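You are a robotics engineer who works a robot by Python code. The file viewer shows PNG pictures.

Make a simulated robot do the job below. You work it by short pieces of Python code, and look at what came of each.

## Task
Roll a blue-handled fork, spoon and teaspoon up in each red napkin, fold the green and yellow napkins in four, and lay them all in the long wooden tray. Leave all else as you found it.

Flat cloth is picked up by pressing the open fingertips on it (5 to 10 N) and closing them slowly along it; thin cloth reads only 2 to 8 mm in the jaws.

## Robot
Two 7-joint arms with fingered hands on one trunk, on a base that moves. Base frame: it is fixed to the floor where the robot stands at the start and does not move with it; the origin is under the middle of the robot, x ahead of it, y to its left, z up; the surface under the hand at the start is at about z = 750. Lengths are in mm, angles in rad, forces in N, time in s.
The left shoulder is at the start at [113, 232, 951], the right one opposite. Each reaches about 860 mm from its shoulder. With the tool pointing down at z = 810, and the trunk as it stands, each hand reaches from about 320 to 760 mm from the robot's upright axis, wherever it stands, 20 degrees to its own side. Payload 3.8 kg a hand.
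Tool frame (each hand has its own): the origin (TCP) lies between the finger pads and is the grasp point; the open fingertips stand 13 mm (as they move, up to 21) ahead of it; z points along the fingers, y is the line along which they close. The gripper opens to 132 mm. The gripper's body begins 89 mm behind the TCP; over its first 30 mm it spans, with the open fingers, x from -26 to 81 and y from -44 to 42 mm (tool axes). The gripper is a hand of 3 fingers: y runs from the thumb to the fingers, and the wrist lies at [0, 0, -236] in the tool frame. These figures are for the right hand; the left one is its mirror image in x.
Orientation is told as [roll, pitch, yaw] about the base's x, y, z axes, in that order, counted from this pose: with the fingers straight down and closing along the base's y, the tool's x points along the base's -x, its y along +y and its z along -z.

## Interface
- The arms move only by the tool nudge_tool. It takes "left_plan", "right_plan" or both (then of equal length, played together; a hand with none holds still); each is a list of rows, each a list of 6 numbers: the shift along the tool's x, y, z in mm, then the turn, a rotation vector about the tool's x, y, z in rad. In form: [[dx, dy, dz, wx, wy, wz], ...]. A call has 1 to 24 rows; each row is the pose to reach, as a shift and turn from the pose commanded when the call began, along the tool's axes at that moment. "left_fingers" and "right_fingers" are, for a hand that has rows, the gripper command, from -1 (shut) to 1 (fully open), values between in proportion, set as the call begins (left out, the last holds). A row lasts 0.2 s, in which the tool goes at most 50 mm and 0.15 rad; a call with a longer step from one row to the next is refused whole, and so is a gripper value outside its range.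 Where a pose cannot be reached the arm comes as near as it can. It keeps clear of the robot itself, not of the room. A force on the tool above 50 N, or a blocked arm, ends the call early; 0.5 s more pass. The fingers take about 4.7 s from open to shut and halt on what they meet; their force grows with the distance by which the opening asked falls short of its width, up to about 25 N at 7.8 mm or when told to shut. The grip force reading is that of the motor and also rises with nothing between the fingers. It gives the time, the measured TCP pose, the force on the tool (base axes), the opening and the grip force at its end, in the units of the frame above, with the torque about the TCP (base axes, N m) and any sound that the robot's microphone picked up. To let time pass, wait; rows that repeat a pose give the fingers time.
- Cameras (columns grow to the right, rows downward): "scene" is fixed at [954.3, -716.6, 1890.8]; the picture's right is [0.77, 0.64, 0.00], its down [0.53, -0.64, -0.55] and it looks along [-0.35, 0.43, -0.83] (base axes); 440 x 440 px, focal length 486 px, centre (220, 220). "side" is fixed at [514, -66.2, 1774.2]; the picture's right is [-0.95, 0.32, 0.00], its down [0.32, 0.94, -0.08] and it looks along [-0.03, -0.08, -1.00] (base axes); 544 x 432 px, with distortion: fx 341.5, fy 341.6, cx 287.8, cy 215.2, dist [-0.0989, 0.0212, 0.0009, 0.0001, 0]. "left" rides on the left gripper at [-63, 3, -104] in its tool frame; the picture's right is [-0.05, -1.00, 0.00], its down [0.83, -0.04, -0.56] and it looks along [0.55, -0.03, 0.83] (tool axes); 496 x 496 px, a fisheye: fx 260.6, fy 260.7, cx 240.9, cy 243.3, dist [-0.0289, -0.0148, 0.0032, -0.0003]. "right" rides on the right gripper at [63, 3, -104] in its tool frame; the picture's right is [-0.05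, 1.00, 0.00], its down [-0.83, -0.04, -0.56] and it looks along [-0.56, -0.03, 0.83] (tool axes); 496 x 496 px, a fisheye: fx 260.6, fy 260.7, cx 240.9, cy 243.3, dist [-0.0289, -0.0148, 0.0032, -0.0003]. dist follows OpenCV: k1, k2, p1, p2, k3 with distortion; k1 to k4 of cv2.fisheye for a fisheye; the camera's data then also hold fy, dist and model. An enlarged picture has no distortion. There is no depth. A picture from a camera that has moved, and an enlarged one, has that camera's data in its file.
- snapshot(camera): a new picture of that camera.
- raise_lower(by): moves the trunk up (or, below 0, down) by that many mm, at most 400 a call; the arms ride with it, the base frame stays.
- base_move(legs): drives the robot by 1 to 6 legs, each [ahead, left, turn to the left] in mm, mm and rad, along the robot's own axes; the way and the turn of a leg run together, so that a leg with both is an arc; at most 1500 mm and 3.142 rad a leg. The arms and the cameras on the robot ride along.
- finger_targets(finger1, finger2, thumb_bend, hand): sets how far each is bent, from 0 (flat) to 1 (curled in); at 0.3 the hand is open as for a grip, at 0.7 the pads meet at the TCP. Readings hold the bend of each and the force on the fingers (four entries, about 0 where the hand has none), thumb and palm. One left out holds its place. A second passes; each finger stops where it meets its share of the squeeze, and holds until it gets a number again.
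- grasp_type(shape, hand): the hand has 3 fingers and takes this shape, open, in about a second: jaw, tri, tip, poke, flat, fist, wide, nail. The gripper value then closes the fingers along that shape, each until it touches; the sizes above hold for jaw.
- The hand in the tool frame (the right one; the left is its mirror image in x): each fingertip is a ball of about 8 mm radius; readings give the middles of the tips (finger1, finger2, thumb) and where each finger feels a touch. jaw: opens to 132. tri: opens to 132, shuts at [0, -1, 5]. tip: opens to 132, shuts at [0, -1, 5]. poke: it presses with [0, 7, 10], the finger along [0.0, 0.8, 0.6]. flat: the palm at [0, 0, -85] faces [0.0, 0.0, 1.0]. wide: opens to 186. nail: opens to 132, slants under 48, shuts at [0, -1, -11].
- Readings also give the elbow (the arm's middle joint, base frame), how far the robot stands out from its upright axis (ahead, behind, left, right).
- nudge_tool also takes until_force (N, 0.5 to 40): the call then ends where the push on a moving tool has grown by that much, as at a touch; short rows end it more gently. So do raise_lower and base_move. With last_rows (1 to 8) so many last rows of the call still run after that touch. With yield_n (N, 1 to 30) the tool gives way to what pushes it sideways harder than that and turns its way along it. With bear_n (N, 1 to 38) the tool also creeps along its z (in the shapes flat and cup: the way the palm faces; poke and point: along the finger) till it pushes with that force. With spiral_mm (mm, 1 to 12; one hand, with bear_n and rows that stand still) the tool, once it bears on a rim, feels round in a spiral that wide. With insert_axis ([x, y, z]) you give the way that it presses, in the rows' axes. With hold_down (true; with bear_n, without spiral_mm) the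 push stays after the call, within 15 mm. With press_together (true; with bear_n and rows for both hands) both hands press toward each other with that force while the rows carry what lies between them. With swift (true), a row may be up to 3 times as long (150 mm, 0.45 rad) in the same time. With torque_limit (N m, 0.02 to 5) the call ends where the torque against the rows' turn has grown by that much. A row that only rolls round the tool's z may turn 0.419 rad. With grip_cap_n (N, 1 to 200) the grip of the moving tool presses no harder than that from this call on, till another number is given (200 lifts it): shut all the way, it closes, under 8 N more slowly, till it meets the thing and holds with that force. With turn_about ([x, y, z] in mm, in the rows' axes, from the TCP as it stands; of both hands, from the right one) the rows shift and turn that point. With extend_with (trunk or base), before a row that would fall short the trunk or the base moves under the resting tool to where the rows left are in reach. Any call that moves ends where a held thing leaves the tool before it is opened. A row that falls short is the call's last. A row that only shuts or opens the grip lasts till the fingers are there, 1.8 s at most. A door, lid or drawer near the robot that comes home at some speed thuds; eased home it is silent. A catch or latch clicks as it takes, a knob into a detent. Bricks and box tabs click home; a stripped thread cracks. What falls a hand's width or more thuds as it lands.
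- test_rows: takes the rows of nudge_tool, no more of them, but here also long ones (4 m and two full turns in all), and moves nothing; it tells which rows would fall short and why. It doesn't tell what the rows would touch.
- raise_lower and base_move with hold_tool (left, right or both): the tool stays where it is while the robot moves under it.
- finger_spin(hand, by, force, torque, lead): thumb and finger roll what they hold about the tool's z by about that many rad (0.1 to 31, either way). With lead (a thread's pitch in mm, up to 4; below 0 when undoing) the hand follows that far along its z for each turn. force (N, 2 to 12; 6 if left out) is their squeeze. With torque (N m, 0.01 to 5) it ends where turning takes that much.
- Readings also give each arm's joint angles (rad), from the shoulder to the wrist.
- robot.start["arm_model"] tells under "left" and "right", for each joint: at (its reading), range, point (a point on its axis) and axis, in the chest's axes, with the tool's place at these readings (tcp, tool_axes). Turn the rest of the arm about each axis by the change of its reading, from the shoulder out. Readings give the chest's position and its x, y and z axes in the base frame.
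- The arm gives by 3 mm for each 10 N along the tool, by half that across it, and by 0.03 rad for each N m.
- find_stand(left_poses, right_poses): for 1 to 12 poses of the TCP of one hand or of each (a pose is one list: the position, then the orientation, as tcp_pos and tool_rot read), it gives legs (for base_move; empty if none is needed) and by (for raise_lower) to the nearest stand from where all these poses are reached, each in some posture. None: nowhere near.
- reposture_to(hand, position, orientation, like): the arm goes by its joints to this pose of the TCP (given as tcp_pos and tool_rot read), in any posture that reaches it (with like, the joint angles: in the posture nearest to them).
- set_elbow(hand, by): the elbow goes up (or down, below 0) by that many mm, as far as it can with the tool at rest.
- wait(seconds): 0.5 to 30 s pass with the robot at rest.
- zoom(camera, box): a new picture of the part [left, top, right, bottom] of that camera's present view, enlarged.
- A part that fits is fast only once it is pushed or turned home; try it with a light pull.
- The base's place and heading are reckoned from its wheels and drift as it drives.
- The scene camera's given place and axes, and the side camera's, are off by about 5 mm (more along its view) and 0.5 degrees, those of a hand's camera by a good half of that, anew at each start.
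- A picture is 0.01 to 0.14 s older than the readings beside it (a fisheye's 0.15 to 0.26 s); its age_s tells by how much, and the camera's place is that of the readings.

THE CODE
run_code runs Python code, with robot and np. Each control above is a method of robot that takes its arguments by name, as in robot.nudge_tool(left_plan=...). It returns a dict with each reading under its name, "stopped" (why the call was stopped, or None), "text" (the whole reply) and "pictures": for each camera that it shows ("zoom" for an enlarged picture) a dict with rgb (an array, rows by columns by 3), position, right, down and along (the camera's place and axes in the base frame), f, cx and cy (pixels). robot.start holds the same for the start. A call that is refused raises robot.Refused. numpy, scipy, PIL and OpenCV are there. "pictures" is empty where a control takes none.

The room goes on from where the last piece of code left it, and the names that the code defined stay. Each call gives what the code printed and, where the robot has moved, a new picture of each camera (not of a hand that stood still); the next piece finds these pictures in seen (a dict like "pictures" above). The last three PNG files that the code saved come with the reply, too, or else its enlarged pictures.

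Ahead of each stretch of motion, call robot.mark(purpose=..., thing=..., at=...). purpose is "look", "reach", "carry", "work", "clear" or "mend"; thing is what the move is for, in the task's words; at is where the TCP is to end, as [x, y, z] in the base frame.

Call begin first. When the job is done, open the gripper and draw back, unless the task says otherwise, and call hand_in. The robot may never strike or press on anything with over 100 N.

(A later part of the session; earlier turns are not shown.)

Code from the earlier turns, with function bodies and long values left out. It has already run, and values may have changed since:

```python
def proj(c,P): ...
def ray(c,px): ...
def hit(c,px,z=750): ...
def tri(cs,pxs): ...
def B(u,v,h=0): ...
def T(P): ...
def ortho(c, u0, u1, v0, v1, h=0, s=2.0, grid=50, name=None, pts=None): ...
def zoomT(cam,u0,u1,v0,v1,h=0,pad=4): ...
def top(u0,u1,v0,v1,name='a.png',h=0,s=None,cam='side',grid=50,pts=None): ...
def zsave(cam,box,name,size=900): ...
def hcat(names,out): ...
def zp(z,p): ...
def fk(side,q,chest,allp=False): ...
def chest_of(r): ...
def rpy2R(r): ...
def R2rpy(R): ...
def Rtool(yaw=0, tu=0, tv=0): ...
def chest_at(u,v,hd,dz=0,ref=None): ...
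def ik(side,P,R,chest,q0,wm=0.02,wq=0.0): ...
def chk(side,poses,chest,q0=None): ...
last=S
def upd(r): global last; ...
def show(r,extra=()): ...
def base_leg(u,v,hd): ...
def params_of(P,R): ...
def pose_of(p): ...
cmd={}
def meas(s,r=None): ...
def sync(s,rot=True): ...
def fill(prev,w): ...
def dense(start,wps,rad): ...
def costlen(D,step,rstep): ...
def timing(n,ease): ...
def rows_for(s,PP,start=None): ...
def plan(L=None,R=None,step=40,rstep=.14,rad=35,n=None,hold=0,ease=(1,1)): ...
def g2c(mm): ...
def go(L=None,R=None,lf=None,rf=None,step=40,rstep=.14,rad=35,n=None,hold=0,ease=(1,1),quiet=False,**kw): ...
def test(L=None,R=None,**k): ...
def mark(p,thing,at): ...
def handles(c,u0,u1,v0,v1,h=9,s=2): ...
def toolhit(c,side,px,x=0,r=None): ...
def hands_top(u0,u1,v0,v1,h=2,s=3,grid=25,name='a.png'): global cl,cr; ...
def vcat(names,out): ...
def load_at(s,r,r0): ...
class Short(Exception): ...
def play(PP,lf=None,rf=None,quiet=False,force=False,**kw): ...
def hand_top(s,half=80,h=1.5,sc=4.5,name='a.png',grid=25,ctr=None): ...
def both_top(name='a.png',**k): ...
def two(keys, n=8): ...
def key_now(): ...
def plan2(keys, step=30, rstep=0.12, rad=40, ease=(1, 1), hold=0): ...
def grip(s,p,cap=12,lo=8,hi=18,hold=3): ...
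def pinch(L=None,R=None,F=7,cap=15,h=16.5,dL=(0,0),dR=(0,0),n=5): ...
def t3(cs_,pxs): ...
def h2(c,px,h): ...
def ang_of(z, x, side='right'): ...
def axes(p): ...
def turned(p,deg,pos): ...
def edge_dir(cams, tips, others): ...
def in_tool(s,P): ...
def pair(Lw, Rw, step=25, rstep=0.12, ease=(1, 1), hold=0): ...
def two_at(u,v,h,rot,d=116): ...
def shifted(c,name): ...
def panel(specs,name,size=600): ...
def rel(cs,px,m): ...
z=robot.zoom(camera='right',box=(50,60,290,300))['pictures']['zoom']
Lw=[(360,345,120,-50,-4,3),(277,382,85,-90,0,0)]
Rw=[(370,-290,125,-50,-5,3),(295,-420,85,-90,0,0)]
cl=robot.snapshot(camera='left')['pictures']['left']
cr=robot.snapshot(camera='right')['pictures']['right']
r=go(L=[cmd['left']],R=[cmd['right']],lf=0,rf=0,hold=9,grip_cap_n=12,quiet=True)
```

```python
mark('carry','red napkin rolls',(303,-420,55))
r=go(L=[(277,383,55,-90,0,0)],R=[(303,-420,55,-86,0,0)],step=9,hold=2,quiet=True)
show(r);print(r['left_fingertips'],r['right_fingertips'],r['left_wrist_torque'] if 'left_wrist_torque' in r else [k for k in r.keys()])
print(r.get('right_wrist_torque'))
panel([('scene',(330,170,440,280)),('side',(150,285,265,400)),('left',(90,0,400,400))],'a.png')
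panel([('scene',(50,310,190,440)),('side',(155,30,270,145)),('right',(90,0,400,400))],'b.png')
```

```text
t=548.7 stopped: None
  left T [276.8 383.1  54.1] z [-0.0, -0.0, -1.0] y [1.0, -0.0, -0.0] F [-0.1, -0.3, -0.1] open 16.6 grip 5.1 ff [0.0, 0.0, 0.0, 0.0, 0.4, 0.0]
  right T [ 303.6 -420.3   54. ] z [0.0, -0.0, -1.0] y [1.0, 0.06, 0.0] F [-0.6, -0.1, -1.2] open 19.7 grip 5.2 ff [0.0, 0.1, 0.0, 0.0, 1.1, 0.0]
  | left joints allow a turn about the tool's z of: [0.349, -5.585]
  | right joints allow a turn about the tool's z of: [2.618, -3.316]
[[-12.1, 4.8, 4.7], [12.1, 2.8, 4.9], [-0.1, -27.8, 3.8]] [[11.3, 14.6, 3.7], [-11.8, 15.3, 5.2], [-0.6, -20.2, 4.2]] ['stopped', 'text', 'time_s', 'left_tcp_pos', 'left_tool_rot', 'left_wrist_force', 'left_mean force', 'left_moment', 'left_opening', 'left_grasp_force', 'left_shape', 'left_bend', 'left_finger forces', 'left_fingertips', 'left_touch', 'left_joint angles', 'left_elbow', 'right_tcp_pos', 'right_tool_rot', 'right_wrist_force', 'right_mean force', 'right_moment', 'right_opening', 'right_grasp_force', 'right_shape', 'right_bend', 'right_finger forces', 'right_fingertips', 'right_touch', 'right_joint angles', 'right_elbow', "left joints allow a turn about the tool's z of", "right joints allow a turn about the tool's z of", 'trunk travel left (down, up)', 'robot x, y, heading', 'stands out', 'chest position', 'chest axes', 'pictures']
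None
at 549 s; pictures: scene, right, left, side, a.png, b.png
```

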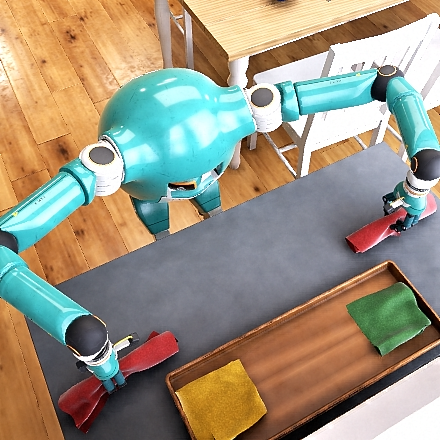

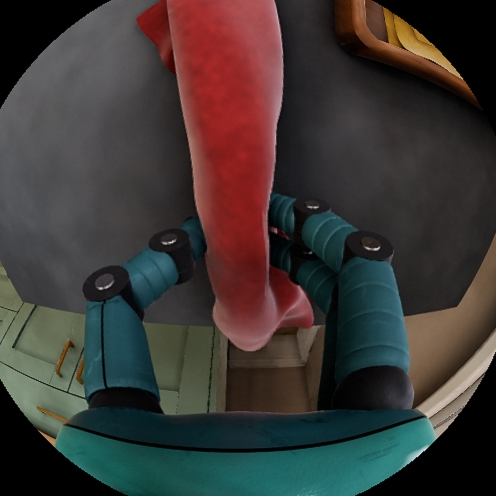

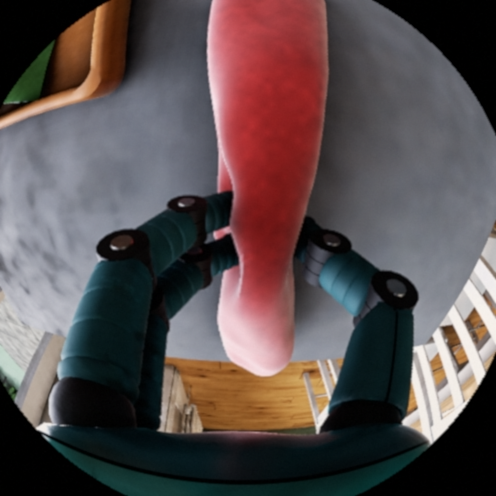

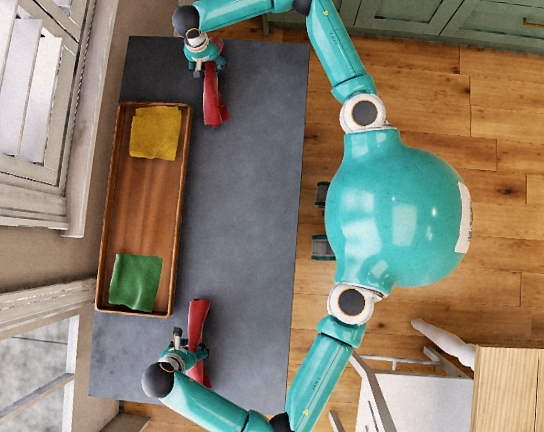

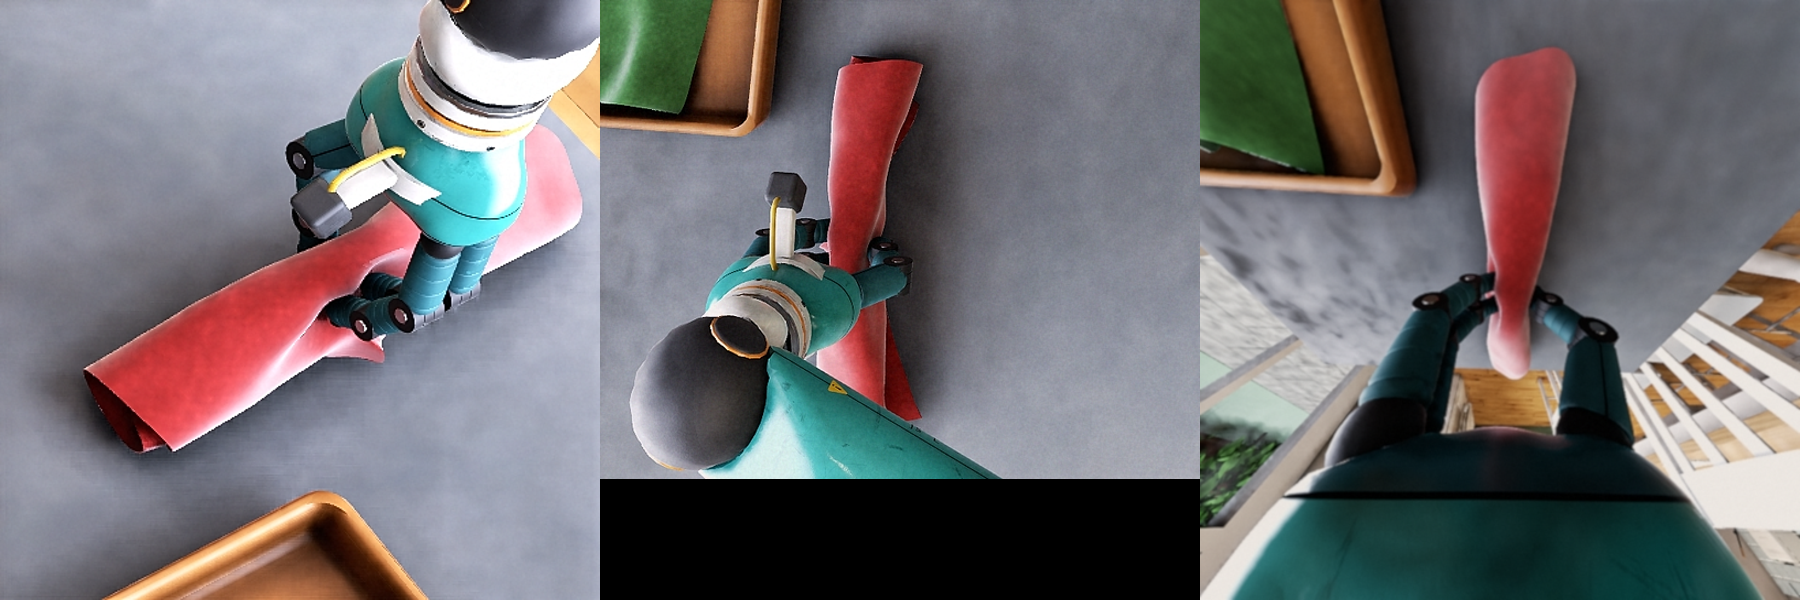

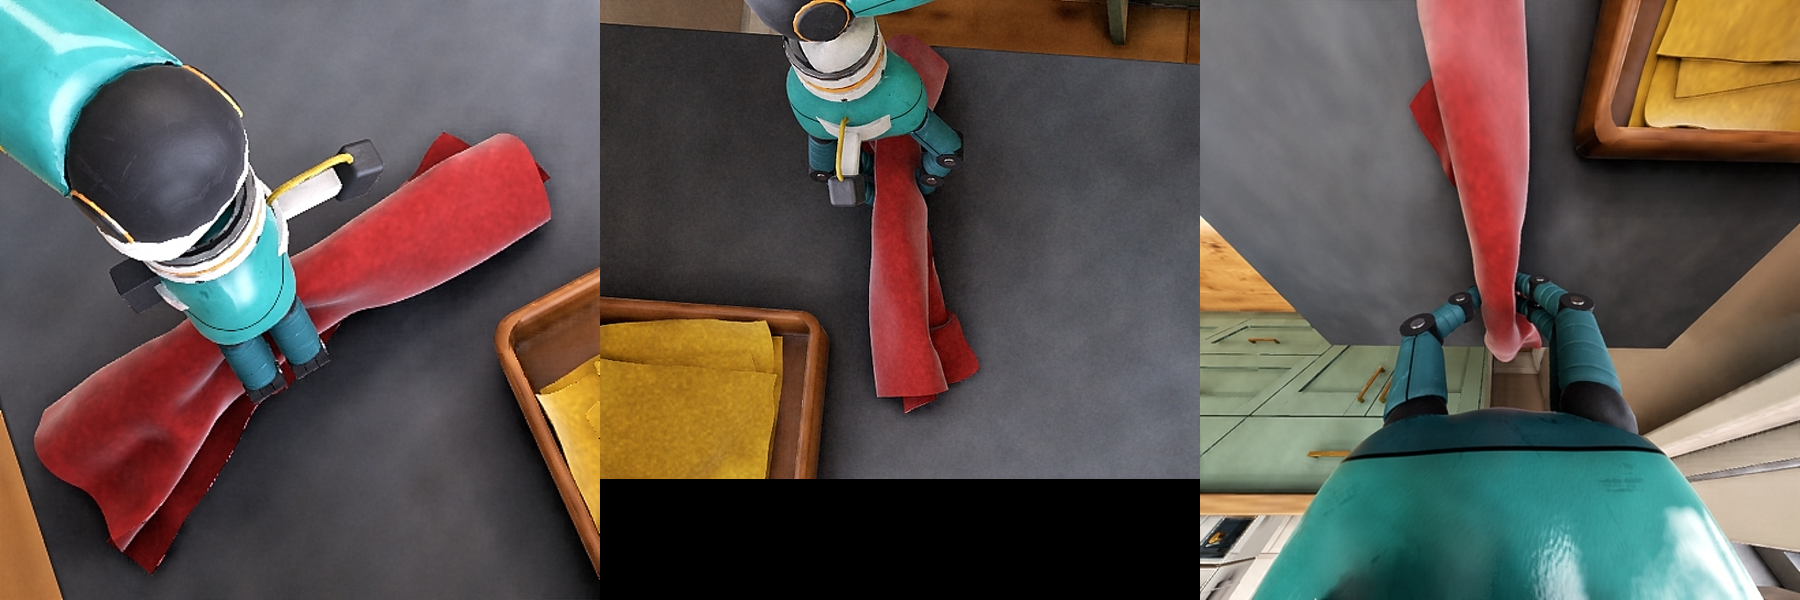

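```python
print({k:last[k] for k in ['left_moment','right_moment','left_mean force','right_mean force','left_touch','right_touch']})
cA=panel([('scene',(130,320,190,380)),('side',(185,85,245,145)),('left',(0,0,496,496))],'a.png')
cB=panel([('scene',(335,210,395,270)),('side',(170,285,230,345)),('right',(0,0,496,496))],'b.png')
cC=panel([('scene',(50,370,120,440)),('side',(185,25,245,85)),('scene',(390,180,440,230))],'c.png')
```

```text
{'left_moment': [0.05, -0.02, -0.01], 'right_moment': [0.04, -0.08, -0.01], 'left_mean force': [-0.17, -0.35, -0.11], 'right_mean force': [-0.6, -0.12, -1.21], 'left_touch': [None, None, [0.2, -21.5, 8.5]], 'right_touch': [None, None, [-0.2, -14.7, 9.1]]}
at 549 s; pictures: a.png, b.png, c.png
```

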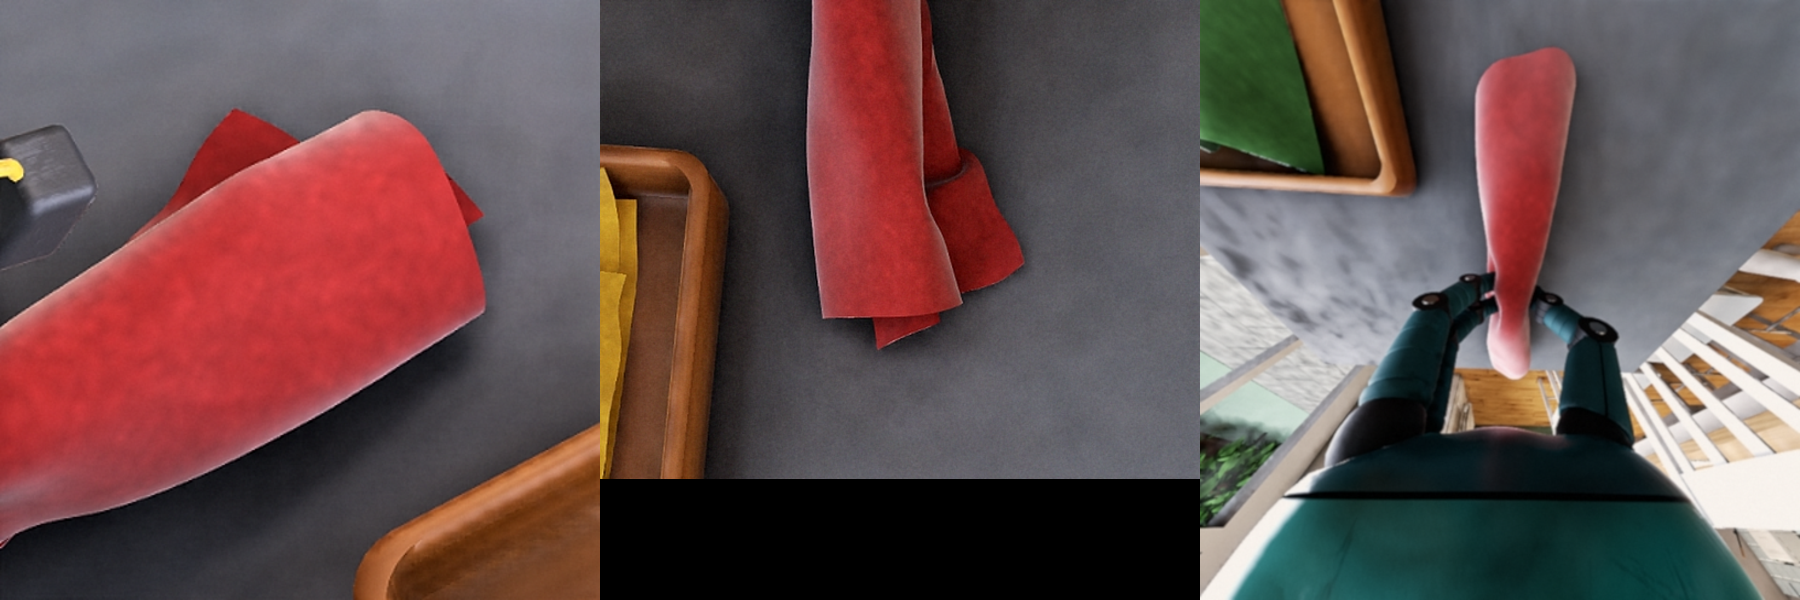

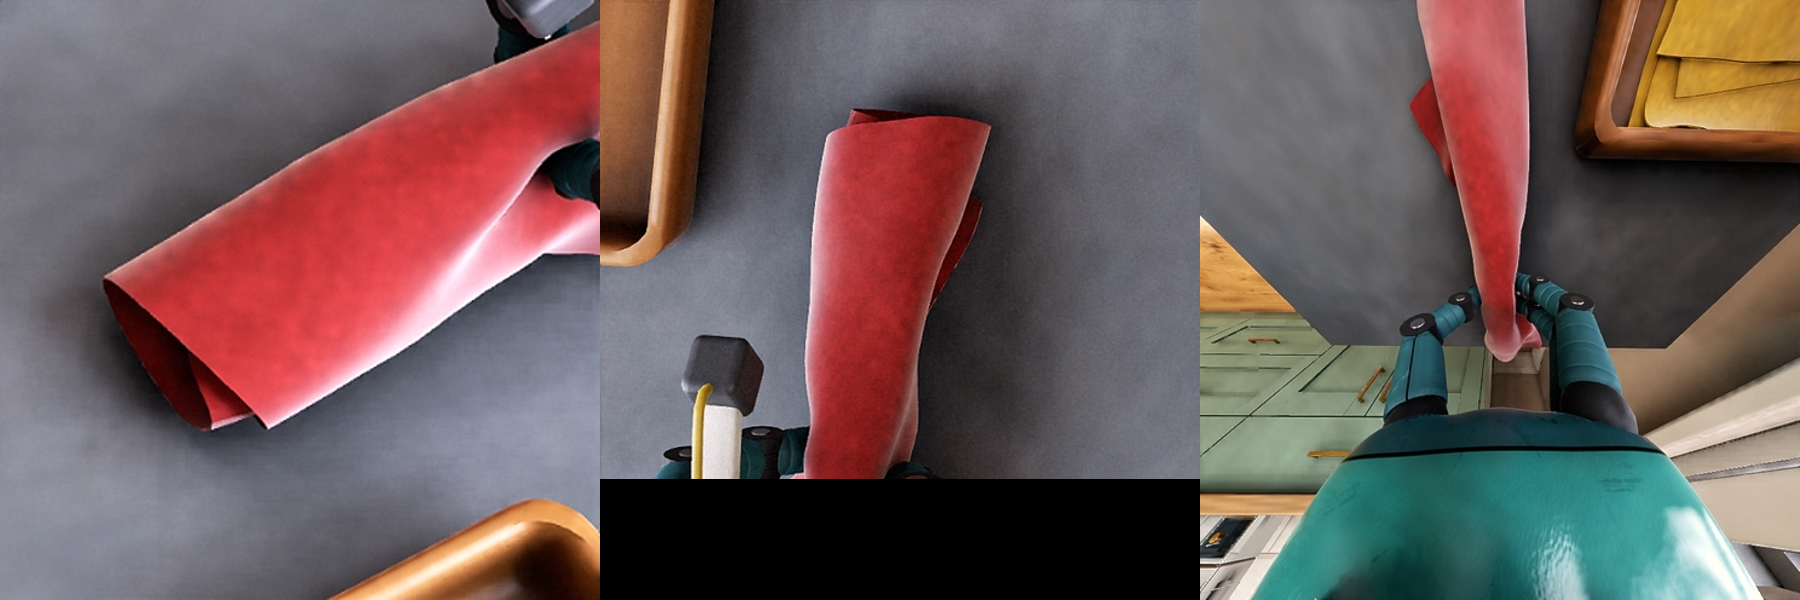

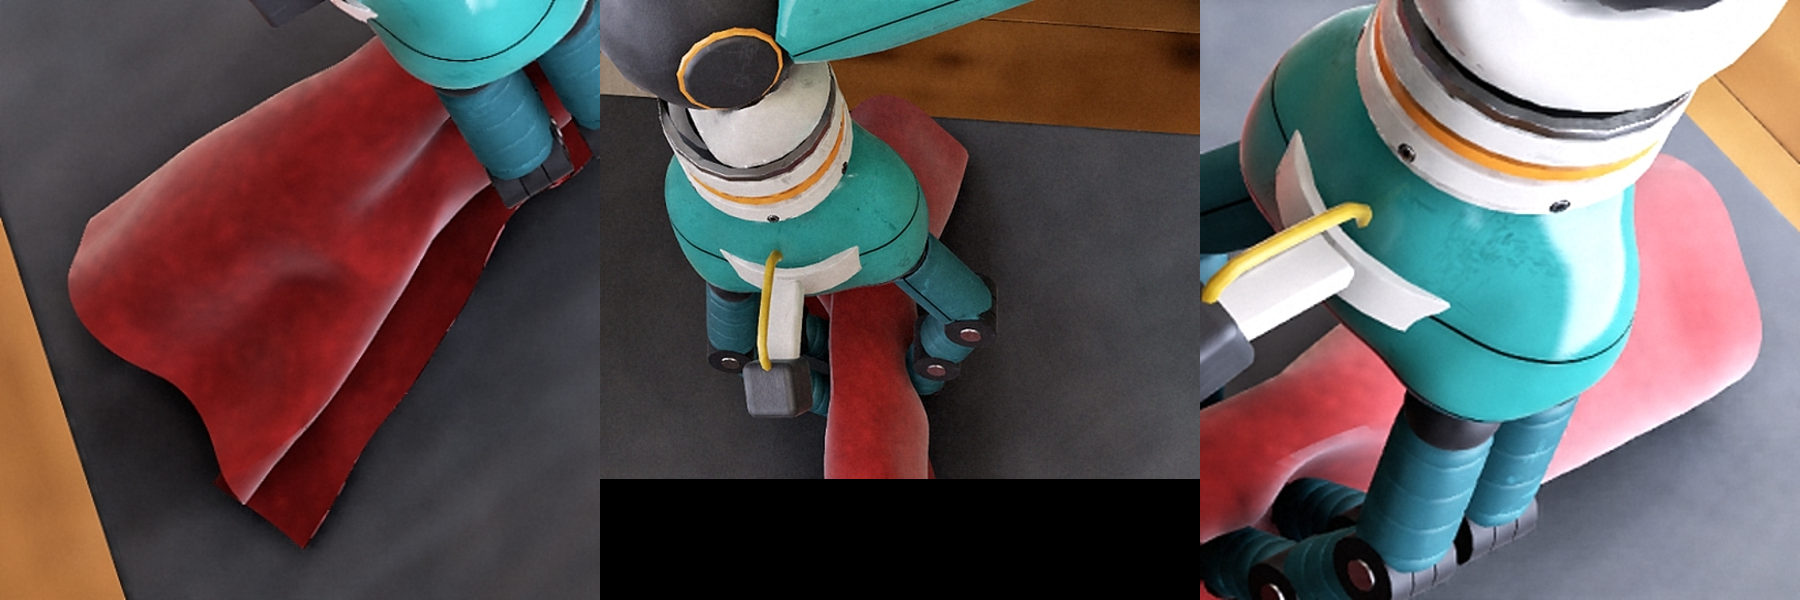

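```python
print('R head end far top',t3(cA[:2],[(483,312),(222,318)]))
print('R head end near',t3(cA[:2],[(385,112),(362,302)]))
print('R inner corner',t3(cA[:2],[(483,215),(278,349)]))
print('R tail corner',t3(cA[:2],[(236,110),(425,263)]))
print('L handle end near',t3(cB[:2],[(104,279),(392,126)]))
print('L handle end far',t3(cB[:2],[(270,428),(228,131)]))
print('L handle end low',t3(cB[:2],[(212,429),(254,110)]))
print('R handle end top',t3(cC[:2],[(70,290),(280,97)]),t3(cC[:2],[(92,218),(368,160)]))
```

```text
R head end far top (array([ 311.6, -267.9,   10.3]), array([0.1, 0.1]))
R head end near (array([ 256.7, -271.8,   19.1]), array([4., 4.]))
R inner corner (array([ 289.1, -257.7,    7.3]), array([0.2, 0.2]))
R tail corner (array([ 234.7, -299.3,    1.2]), array([0.2, 0.2]))
L handle end near (array([242.5, 262.9,  17.9]), array([1.4, 1.4]))
L handle end far (array([303.1, 268.8,  25.5]), array([2.7, 2.7]))
L handle end low (array([294.7, 260.1,  19.4]), array([1.1, 1.1]))
R handle end top (array([ 308. , -547.8,   43.5]), array([2.7, 2.7])) (array([ 279.1, -544.7,    6. ]), array([1.5, 1.5]))
at 549 s; pictures: none, as the robot has not moved
```

```python
mark('carry','red napkin rolls',(303,-420,85))
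r=go(L=[(277,383,85,-90,0,0)],R=[(303,-420,85,-86,0,0)],step=8,hold=2,quiet=True)
show(r);print(r['left_fingertips'],r['right_fingertips'])
print({k:last[k] for k in ['left_moment','right_moment','left_mean force','right_mean force','left_touch','right_touch']})
cA=panel([('scene',(50,310,190,440)),('side',(155,30,270,145)),('right',(90,0,400,400))],'b.png')
cB=panel([('scene',(330,170,440,280)),('side',(150,285,265,400)),('left',(90,0,400,400))],'a.png')
```

```text
t=551.0 stopped: None
  left T [276.8 383.   84.3] z [-0.0, -0.0, -1.0] y [1.0, -0.0, -0.0] F [-0.2, -0.3, -0.1] open 14.6 grip 4.6 ff [0.0, 0.1, 0.1, 0.1, 0.3, 0.1]
  right T [ 303.7 -420.8   84.2] z [0.0, -0.0, -1.0] y [1.0, 0.06, 0.0] F [-0.5, 0.0, -1.5] open 19.7 grip 4.6 ff [0.0, 0.0, 0.0, 0.1, 1.2, 0.0]
  | left joints allow a turn about the tool's z of: [0.349, -5.585]
  | right joints allow a turn about the tool's z of: [2.618, -3.316]
[[-12.5, 3.2, 5.6], [12.3, 1.7, 5.7], [-0.1, -27.8, 3.8]] [[11.3, 14.6, 3.7], [-11.8, 15.3, 5.2], [-0.6, -20.2, 4.2]]
{'left_moment': [0.06, -0.05, -0.02], 'right_moment': [0.02, -0.07, -0.01], 'left_mean force': [-0.25, -0.27, -0.11], 'right_mean force': [-0.51, 0.13, -1.49], 'left_touch': [None, None, [1.5, -21.8, 9.0]], 'right_touch': [None, None, [-0.2, -14.2, 9.0]]}
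at 551 s; pictures: scene, right, left, side, b.png, a.png
```

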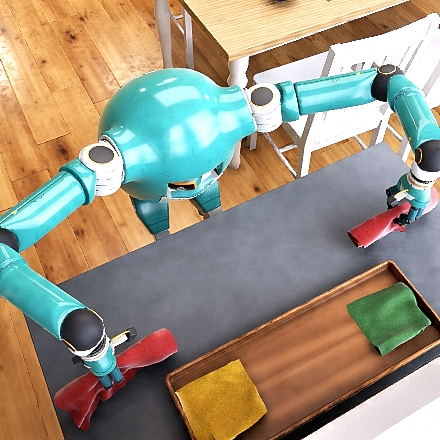

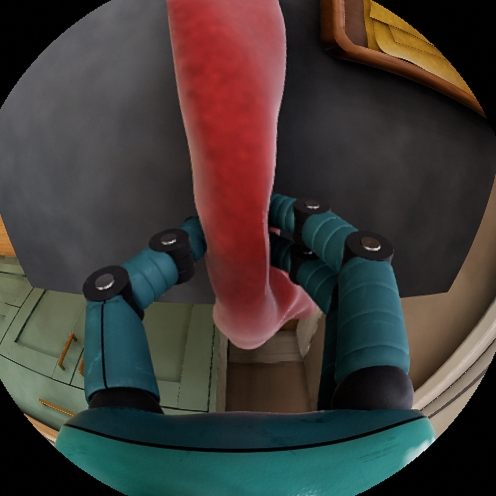

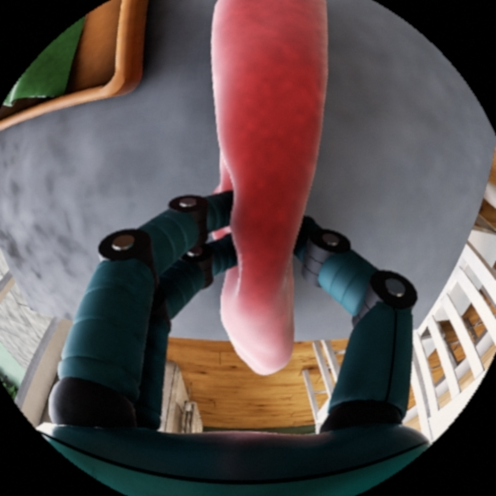

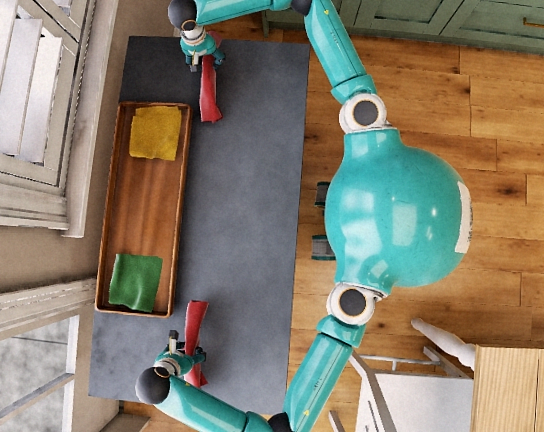

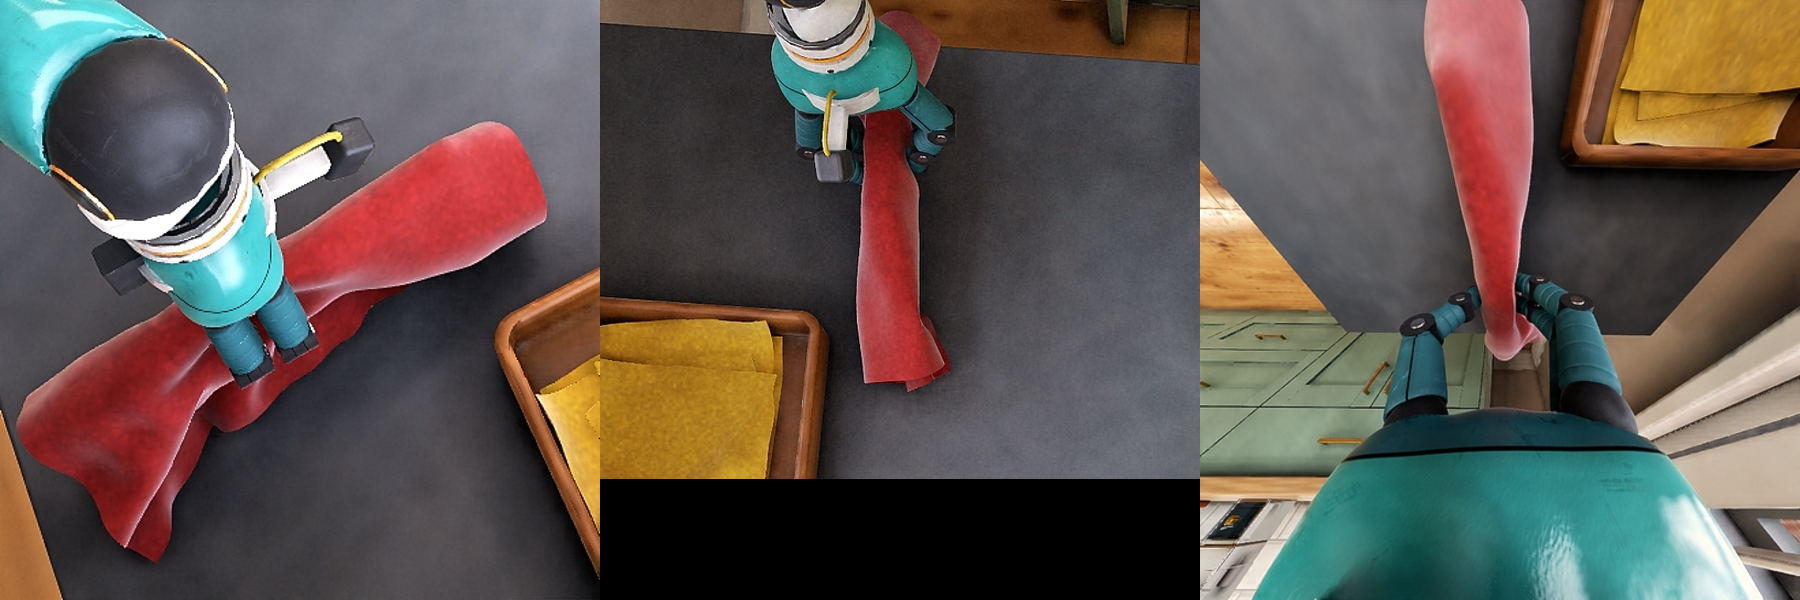

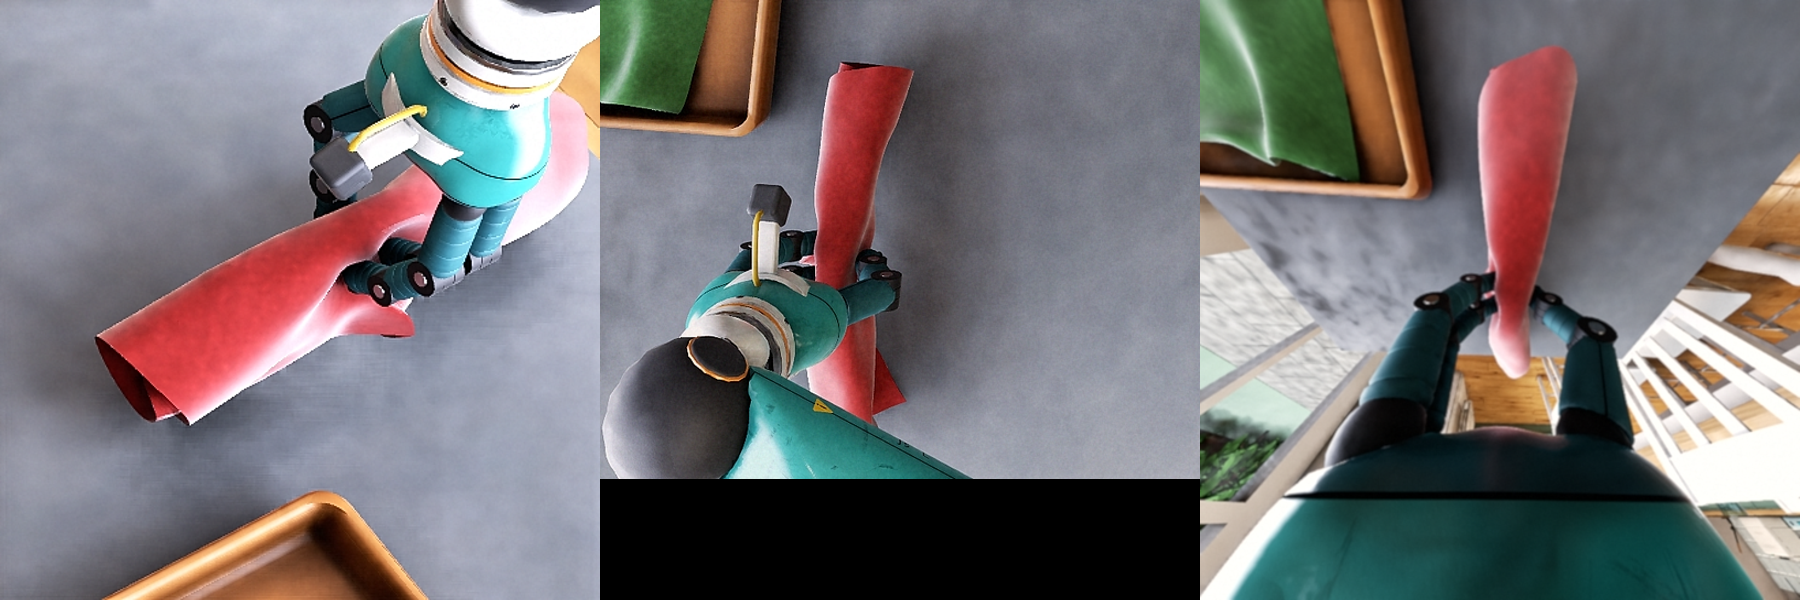

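```python
print('R head end far',t3(cA[:2],[(546,215),(265,382)]))
print('R handle end top',t3(cA[:2],[(18,425),(295,12)]))
print('L handle end near',t3(cB[:2],[(96,339),(314,68)]),t3(cB[:2],[(189,425),(232,75)]))
c1=panel([('scene',(130,315,190,375)),('side',(180,80,240,140)),('scene',(45,365,120,440))],'a.png')
c2=panel([('left',(150,0,350,200)),('right',(150,0,350,200)),('side',(170,345,230,405))],'b.png')
```

```text
R head end far (array([ 315.7, -271. ,   33. ]), array([0.6, 0.6]))
R handle end top (array([ 305.7, -546.7,   73.6]), array([3., 3.]))
L handle end near (array([242.9, 260.6,  49.4]), array([2.2, 2.2])) (array([302.2, 270.7,  47.9]), array([3.2, 3.2]))
at 551 s; pictures: a.png, b.png
```

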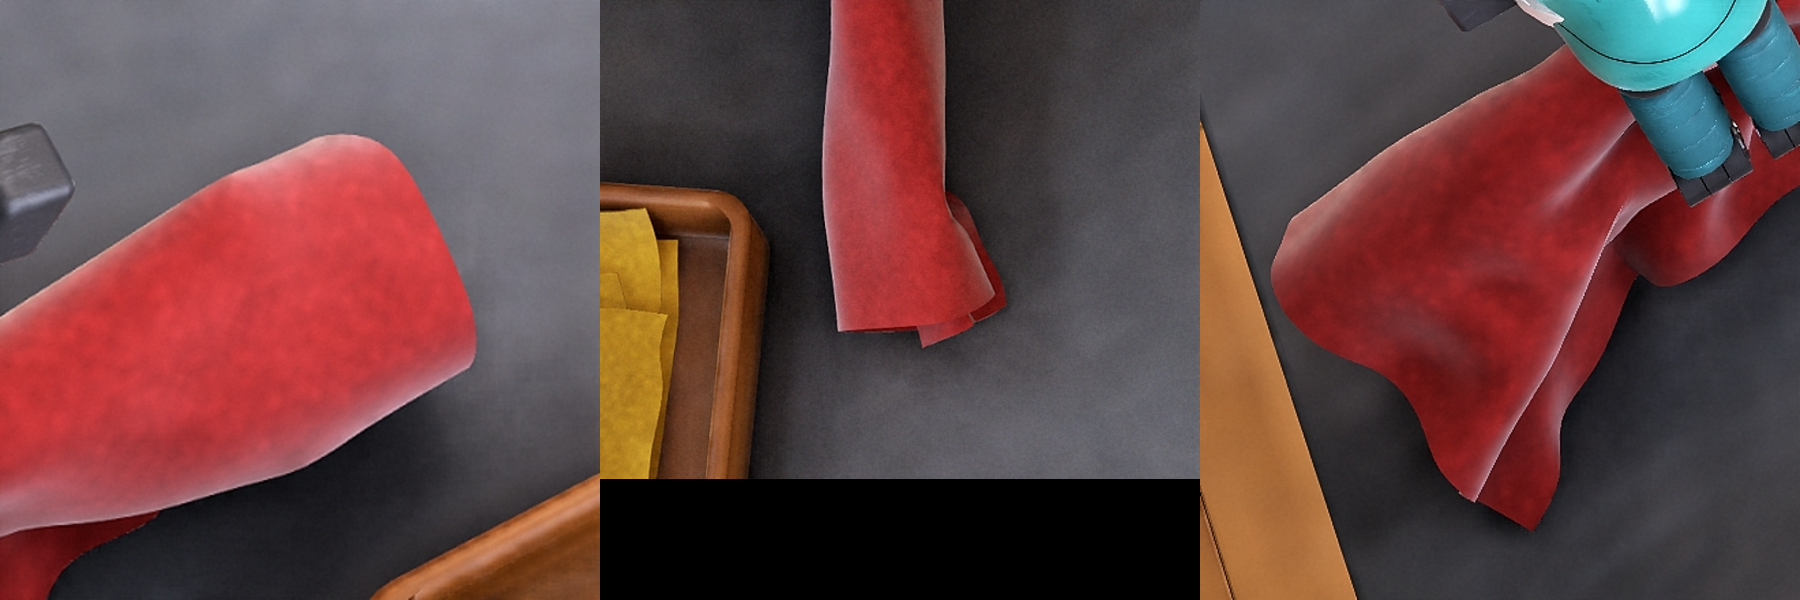

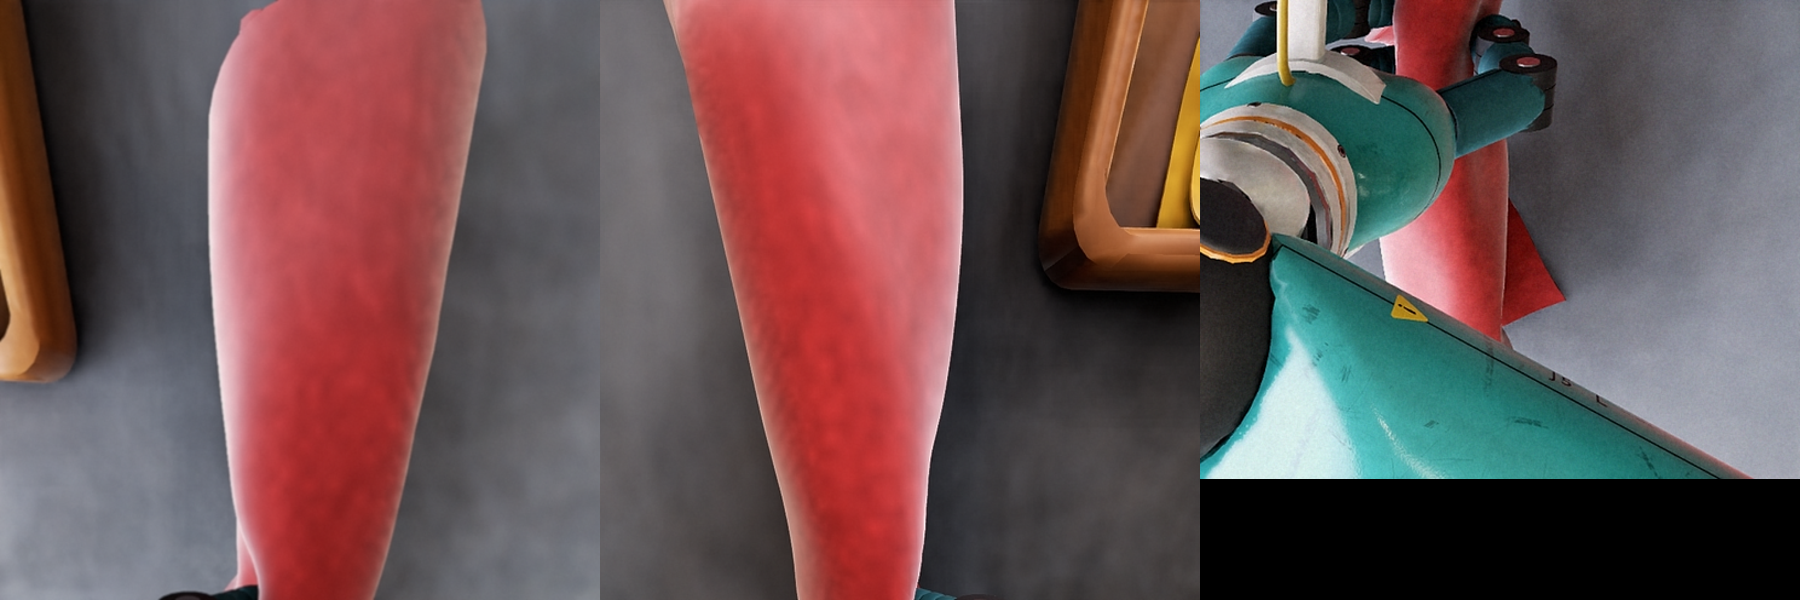

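```python
Ra=[(298,-380,104,-87,0,-5),(290,-230,110,-88,0,-9),(295,-70,108,-88,0,-10),(335,-20,104,-88,-2,-10),(395,-19,98,-88,-5,-10),(432,-19,78,-88,-9,-10)]
Rb=[(480,-19,56,-88,-17,-9),(516,-19,42,-88,-25,-7)]
test(R=Ra+Rb)
mark('carry','red napkin roll',(516,-19,42))
r=go(R=Ra,step=26,rstep=.08,rad=40,quiet=True)
show(r);print(r['right_fingertips'],r['right_touch'],r['left_fingertips'],r['left_touch'])
cA=panel([('scene',(220,270,380,430)),('side',(90,130,230,270)),('right',(40,0,450,400))],'a.png')
```

```text
N 17 every row is in reach
right fingertips at the last pose, as now bent (base frame): [[953.0, -332.0, 795.0], [946.0, -355.0, 792.0], [919.0, -332.0, 779.0]]
t=556.2 stopped: None
  left T [276.7 383.1  84.1] z [-0.0, -0.0, -1.0] y [1.0, -0.0, -0.0] F [-0.1, -0.3, -0.1] open 14.4 grip 5.3 ff [0.0, 0.0, 0.0, 0.0, 0.4, 0.0]
  right T [432.6 -19.5  76.6] z [0.16, 0.17, -0.97] y [0.99, 0.03, 0.16] F [-0.5, 0.2, -1.3] open 16.8 grip 5.0 ff [0.0, 0.1, 0.0, 0.0, 1.6, 0.0]
  | right joints allow a turn about the tool's z of: [2.094, -3.84]
[[12.4, 14.7, 5.5], [-11.4, 14.0, 4.5], [-0.6, -20.2, 4.2]] [None, None, [-0.1, -14.4, 9.9]] [[-12.6, 4.8, 6.0], [11.9, 3.0, 5.3], [-0.1, -27.8, 3.8]] [None, None, [1.4, -21.6, 8.8]]
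at 556 s; pictures: scene, right, side, a.png
```

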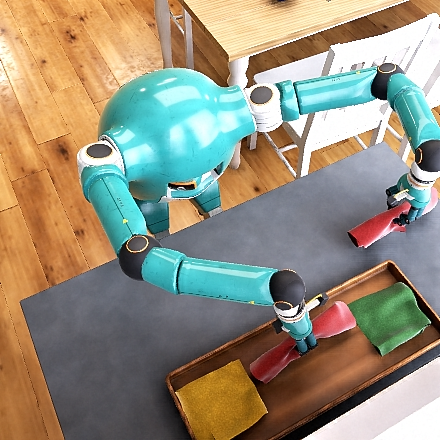

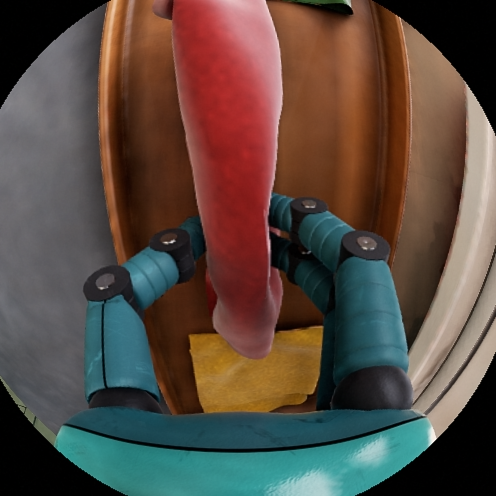

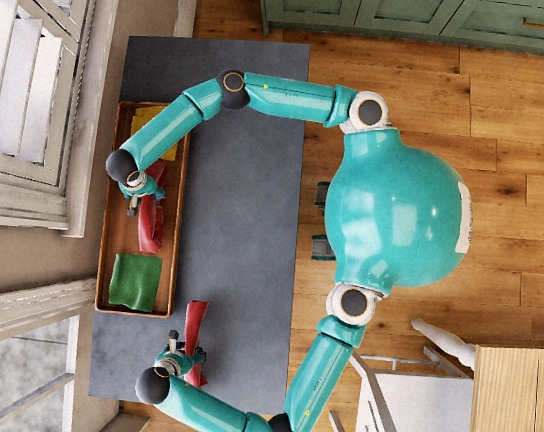

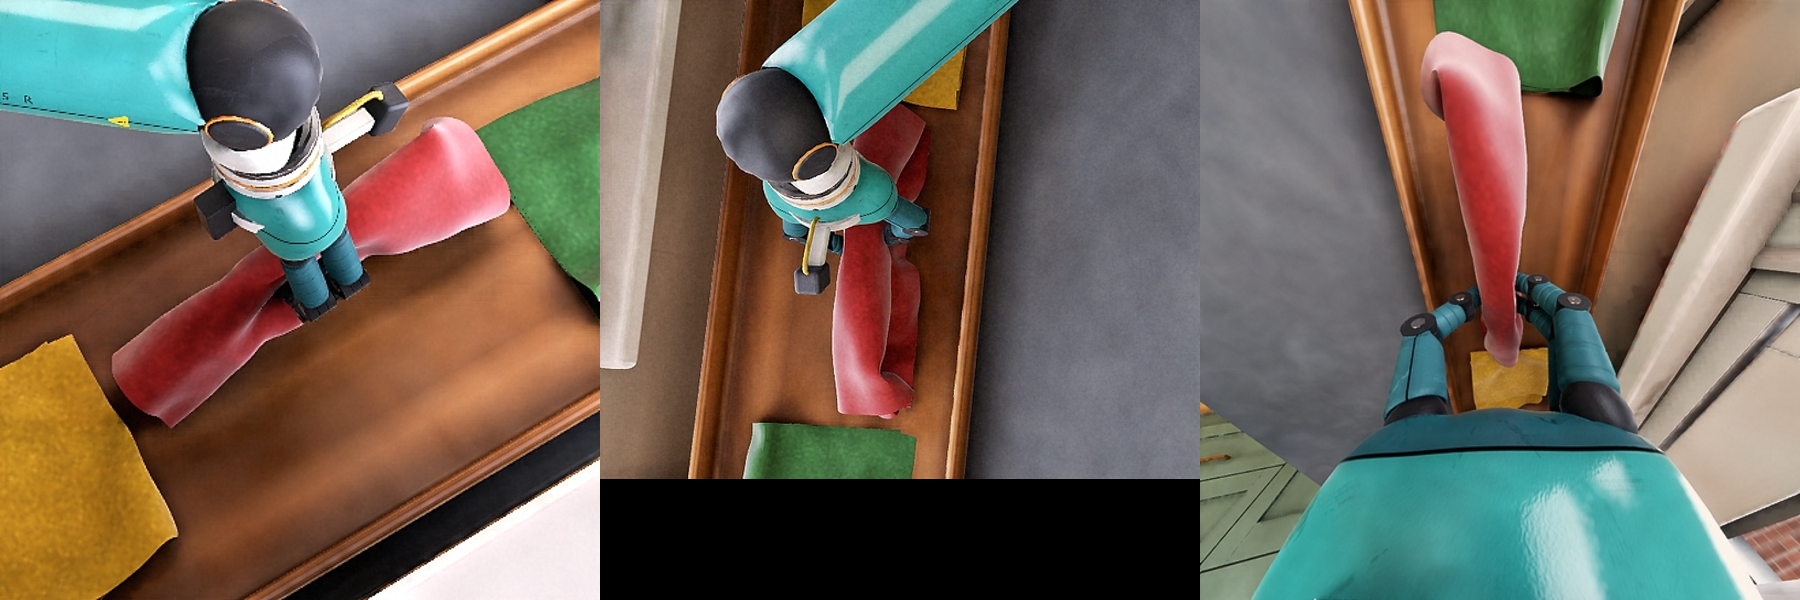

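```python
Rb=[(480,-21,57,-88,-17,-9),(512,-22,42,-88,-24,-7),(517,-22,35,-88,-25,-6)]
r=go(R=Rb,step=16,rstep=.08,hold=1,quiet=True)
show(r);print(r['right_fingertips'],r['right_touch'])
cA=panel([('scene',(230,280,390,440)),('side',(80,130,220,270)),('right',(40,0,450,400))],'a.png')
```

```text
t=558.5 stopped: None
  left T [276.6 383.   84.1] z [-0.0, -0.0, -1.0] y [1.0, -0.0, -0.0] F [-0.2, -0.3, 0.0] open 14.4 grip 4.9 ff [0.0, 0.0, 0.1, 0.0, 0.4, 0.0]
  right T [517.5 -23.   34.3] z [0.42, 0.1, -0.9] y [0.9, 0.03, 0.43] F [-0.7, 0.3, -0.8] open 17.0 grip 4.9 ff [0.0, 0.0, 0.0, 0.0, 2.4, 0.0]
  | right joints allow a turn about the tool's z of: [2.269, -3.665]
[[12.4, 14.7, 5.5], [-11.4, 14.0, 4.5], [-0.6, -20.2, 4.2]] [None, None, [-0.5, -15.5, 9.0]]
at 559 s; pictures: scene, right, side, a.png
```

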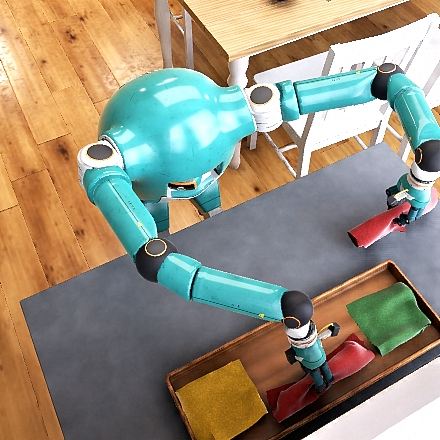

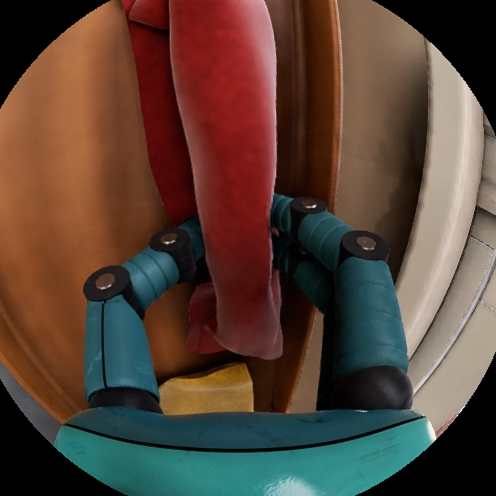

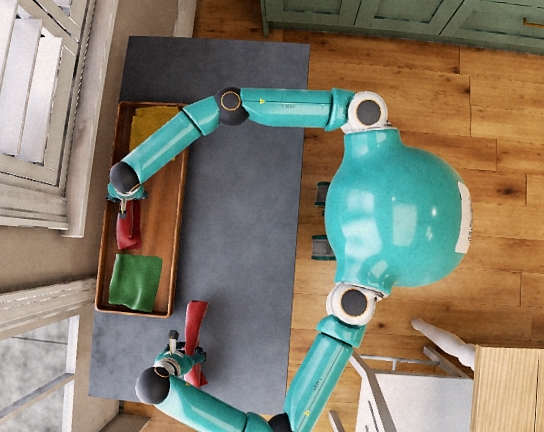

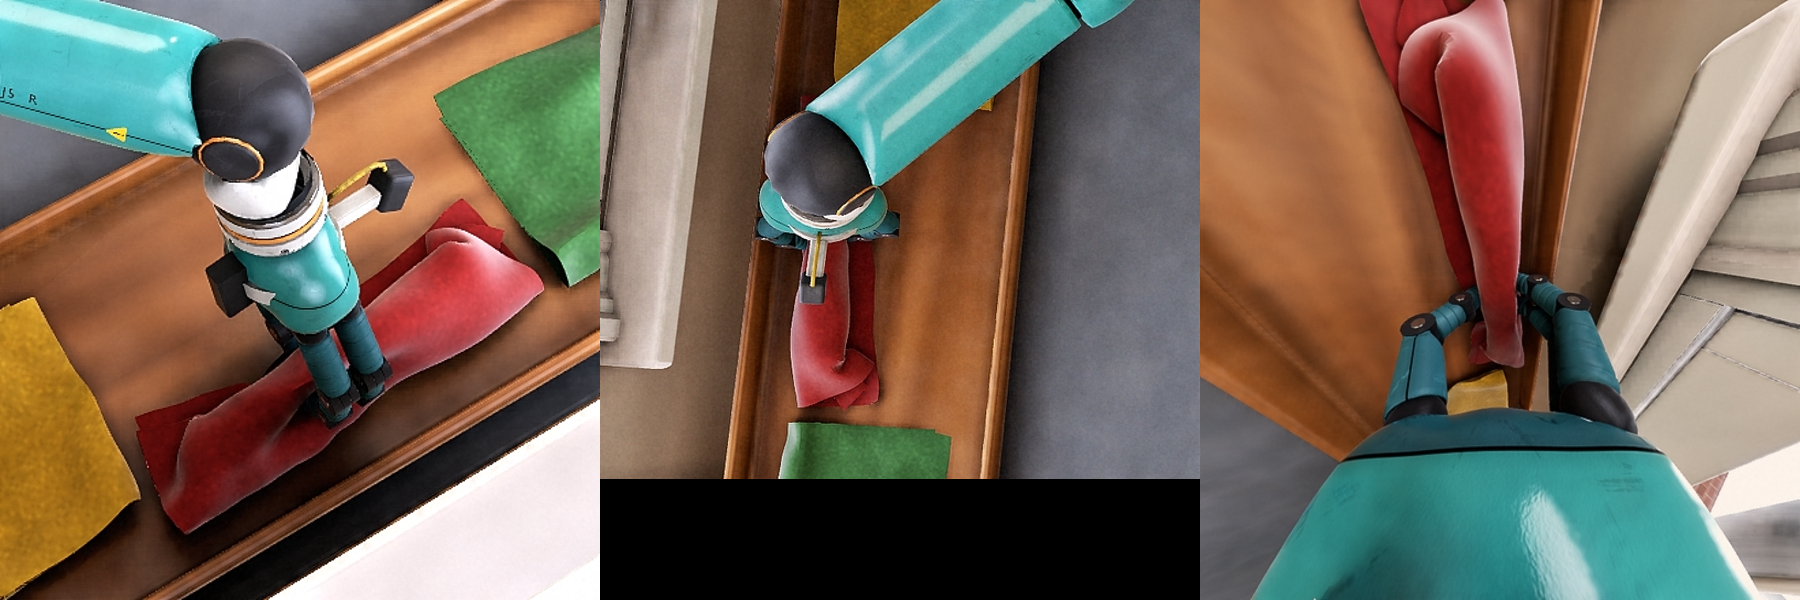

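```python
mark('clear','red napkin roll',(455,-60,130))
r=go(R=[(517,-22,39,-88,-24,-6)],rf=48,n=5,ease=(0,0),hold=3,quiet=True)
print(r['right_opening'],r['right_wrist_force'],r['right_fingertips'])
r=go(R=[(508,-23,68,-88,-23,-6),(455,-60,130,-88,-16,-5)],step=22,quiet=True)
show(r)
cA=panel([('scene',(240,290,390,440)),('side',(80,140,210,270)),('right',(40,0,450,400))],'a.png')
```

```text
47.8 [-0.6, 0.2, -0.8] [[11.3, 32.1, 4.8], [-12.6, 32.7, 5.2], [-0.2, -32.8, 3.3]]
t=562.0 stopped: None
  left T [276.7 382.9  84.1] z [-0.0, -0.0, -1.0] y [1.0, -0.0, -0.0] F [-0.2, -0.3, -0.2] open 14.4 grip 4.5 ff [0.0, 0.1, 0.1, 0.0, 0.4, 0.1]
  right T [455.9 -60.9 129.4] z [0.28, 0.09, -0.96] y [0.96, 0.03, 0.28] F [-0.2, -0.1, -0.6] open 47.8 grip 0.1 ff [0.0, 0.1, 0.0, 0.1, 0.0, 0.1]
  | right joints allow a turn about the tool's z of: [2.269, -3.665]
at 562 s; pictures: scene, right, side, a.png
```

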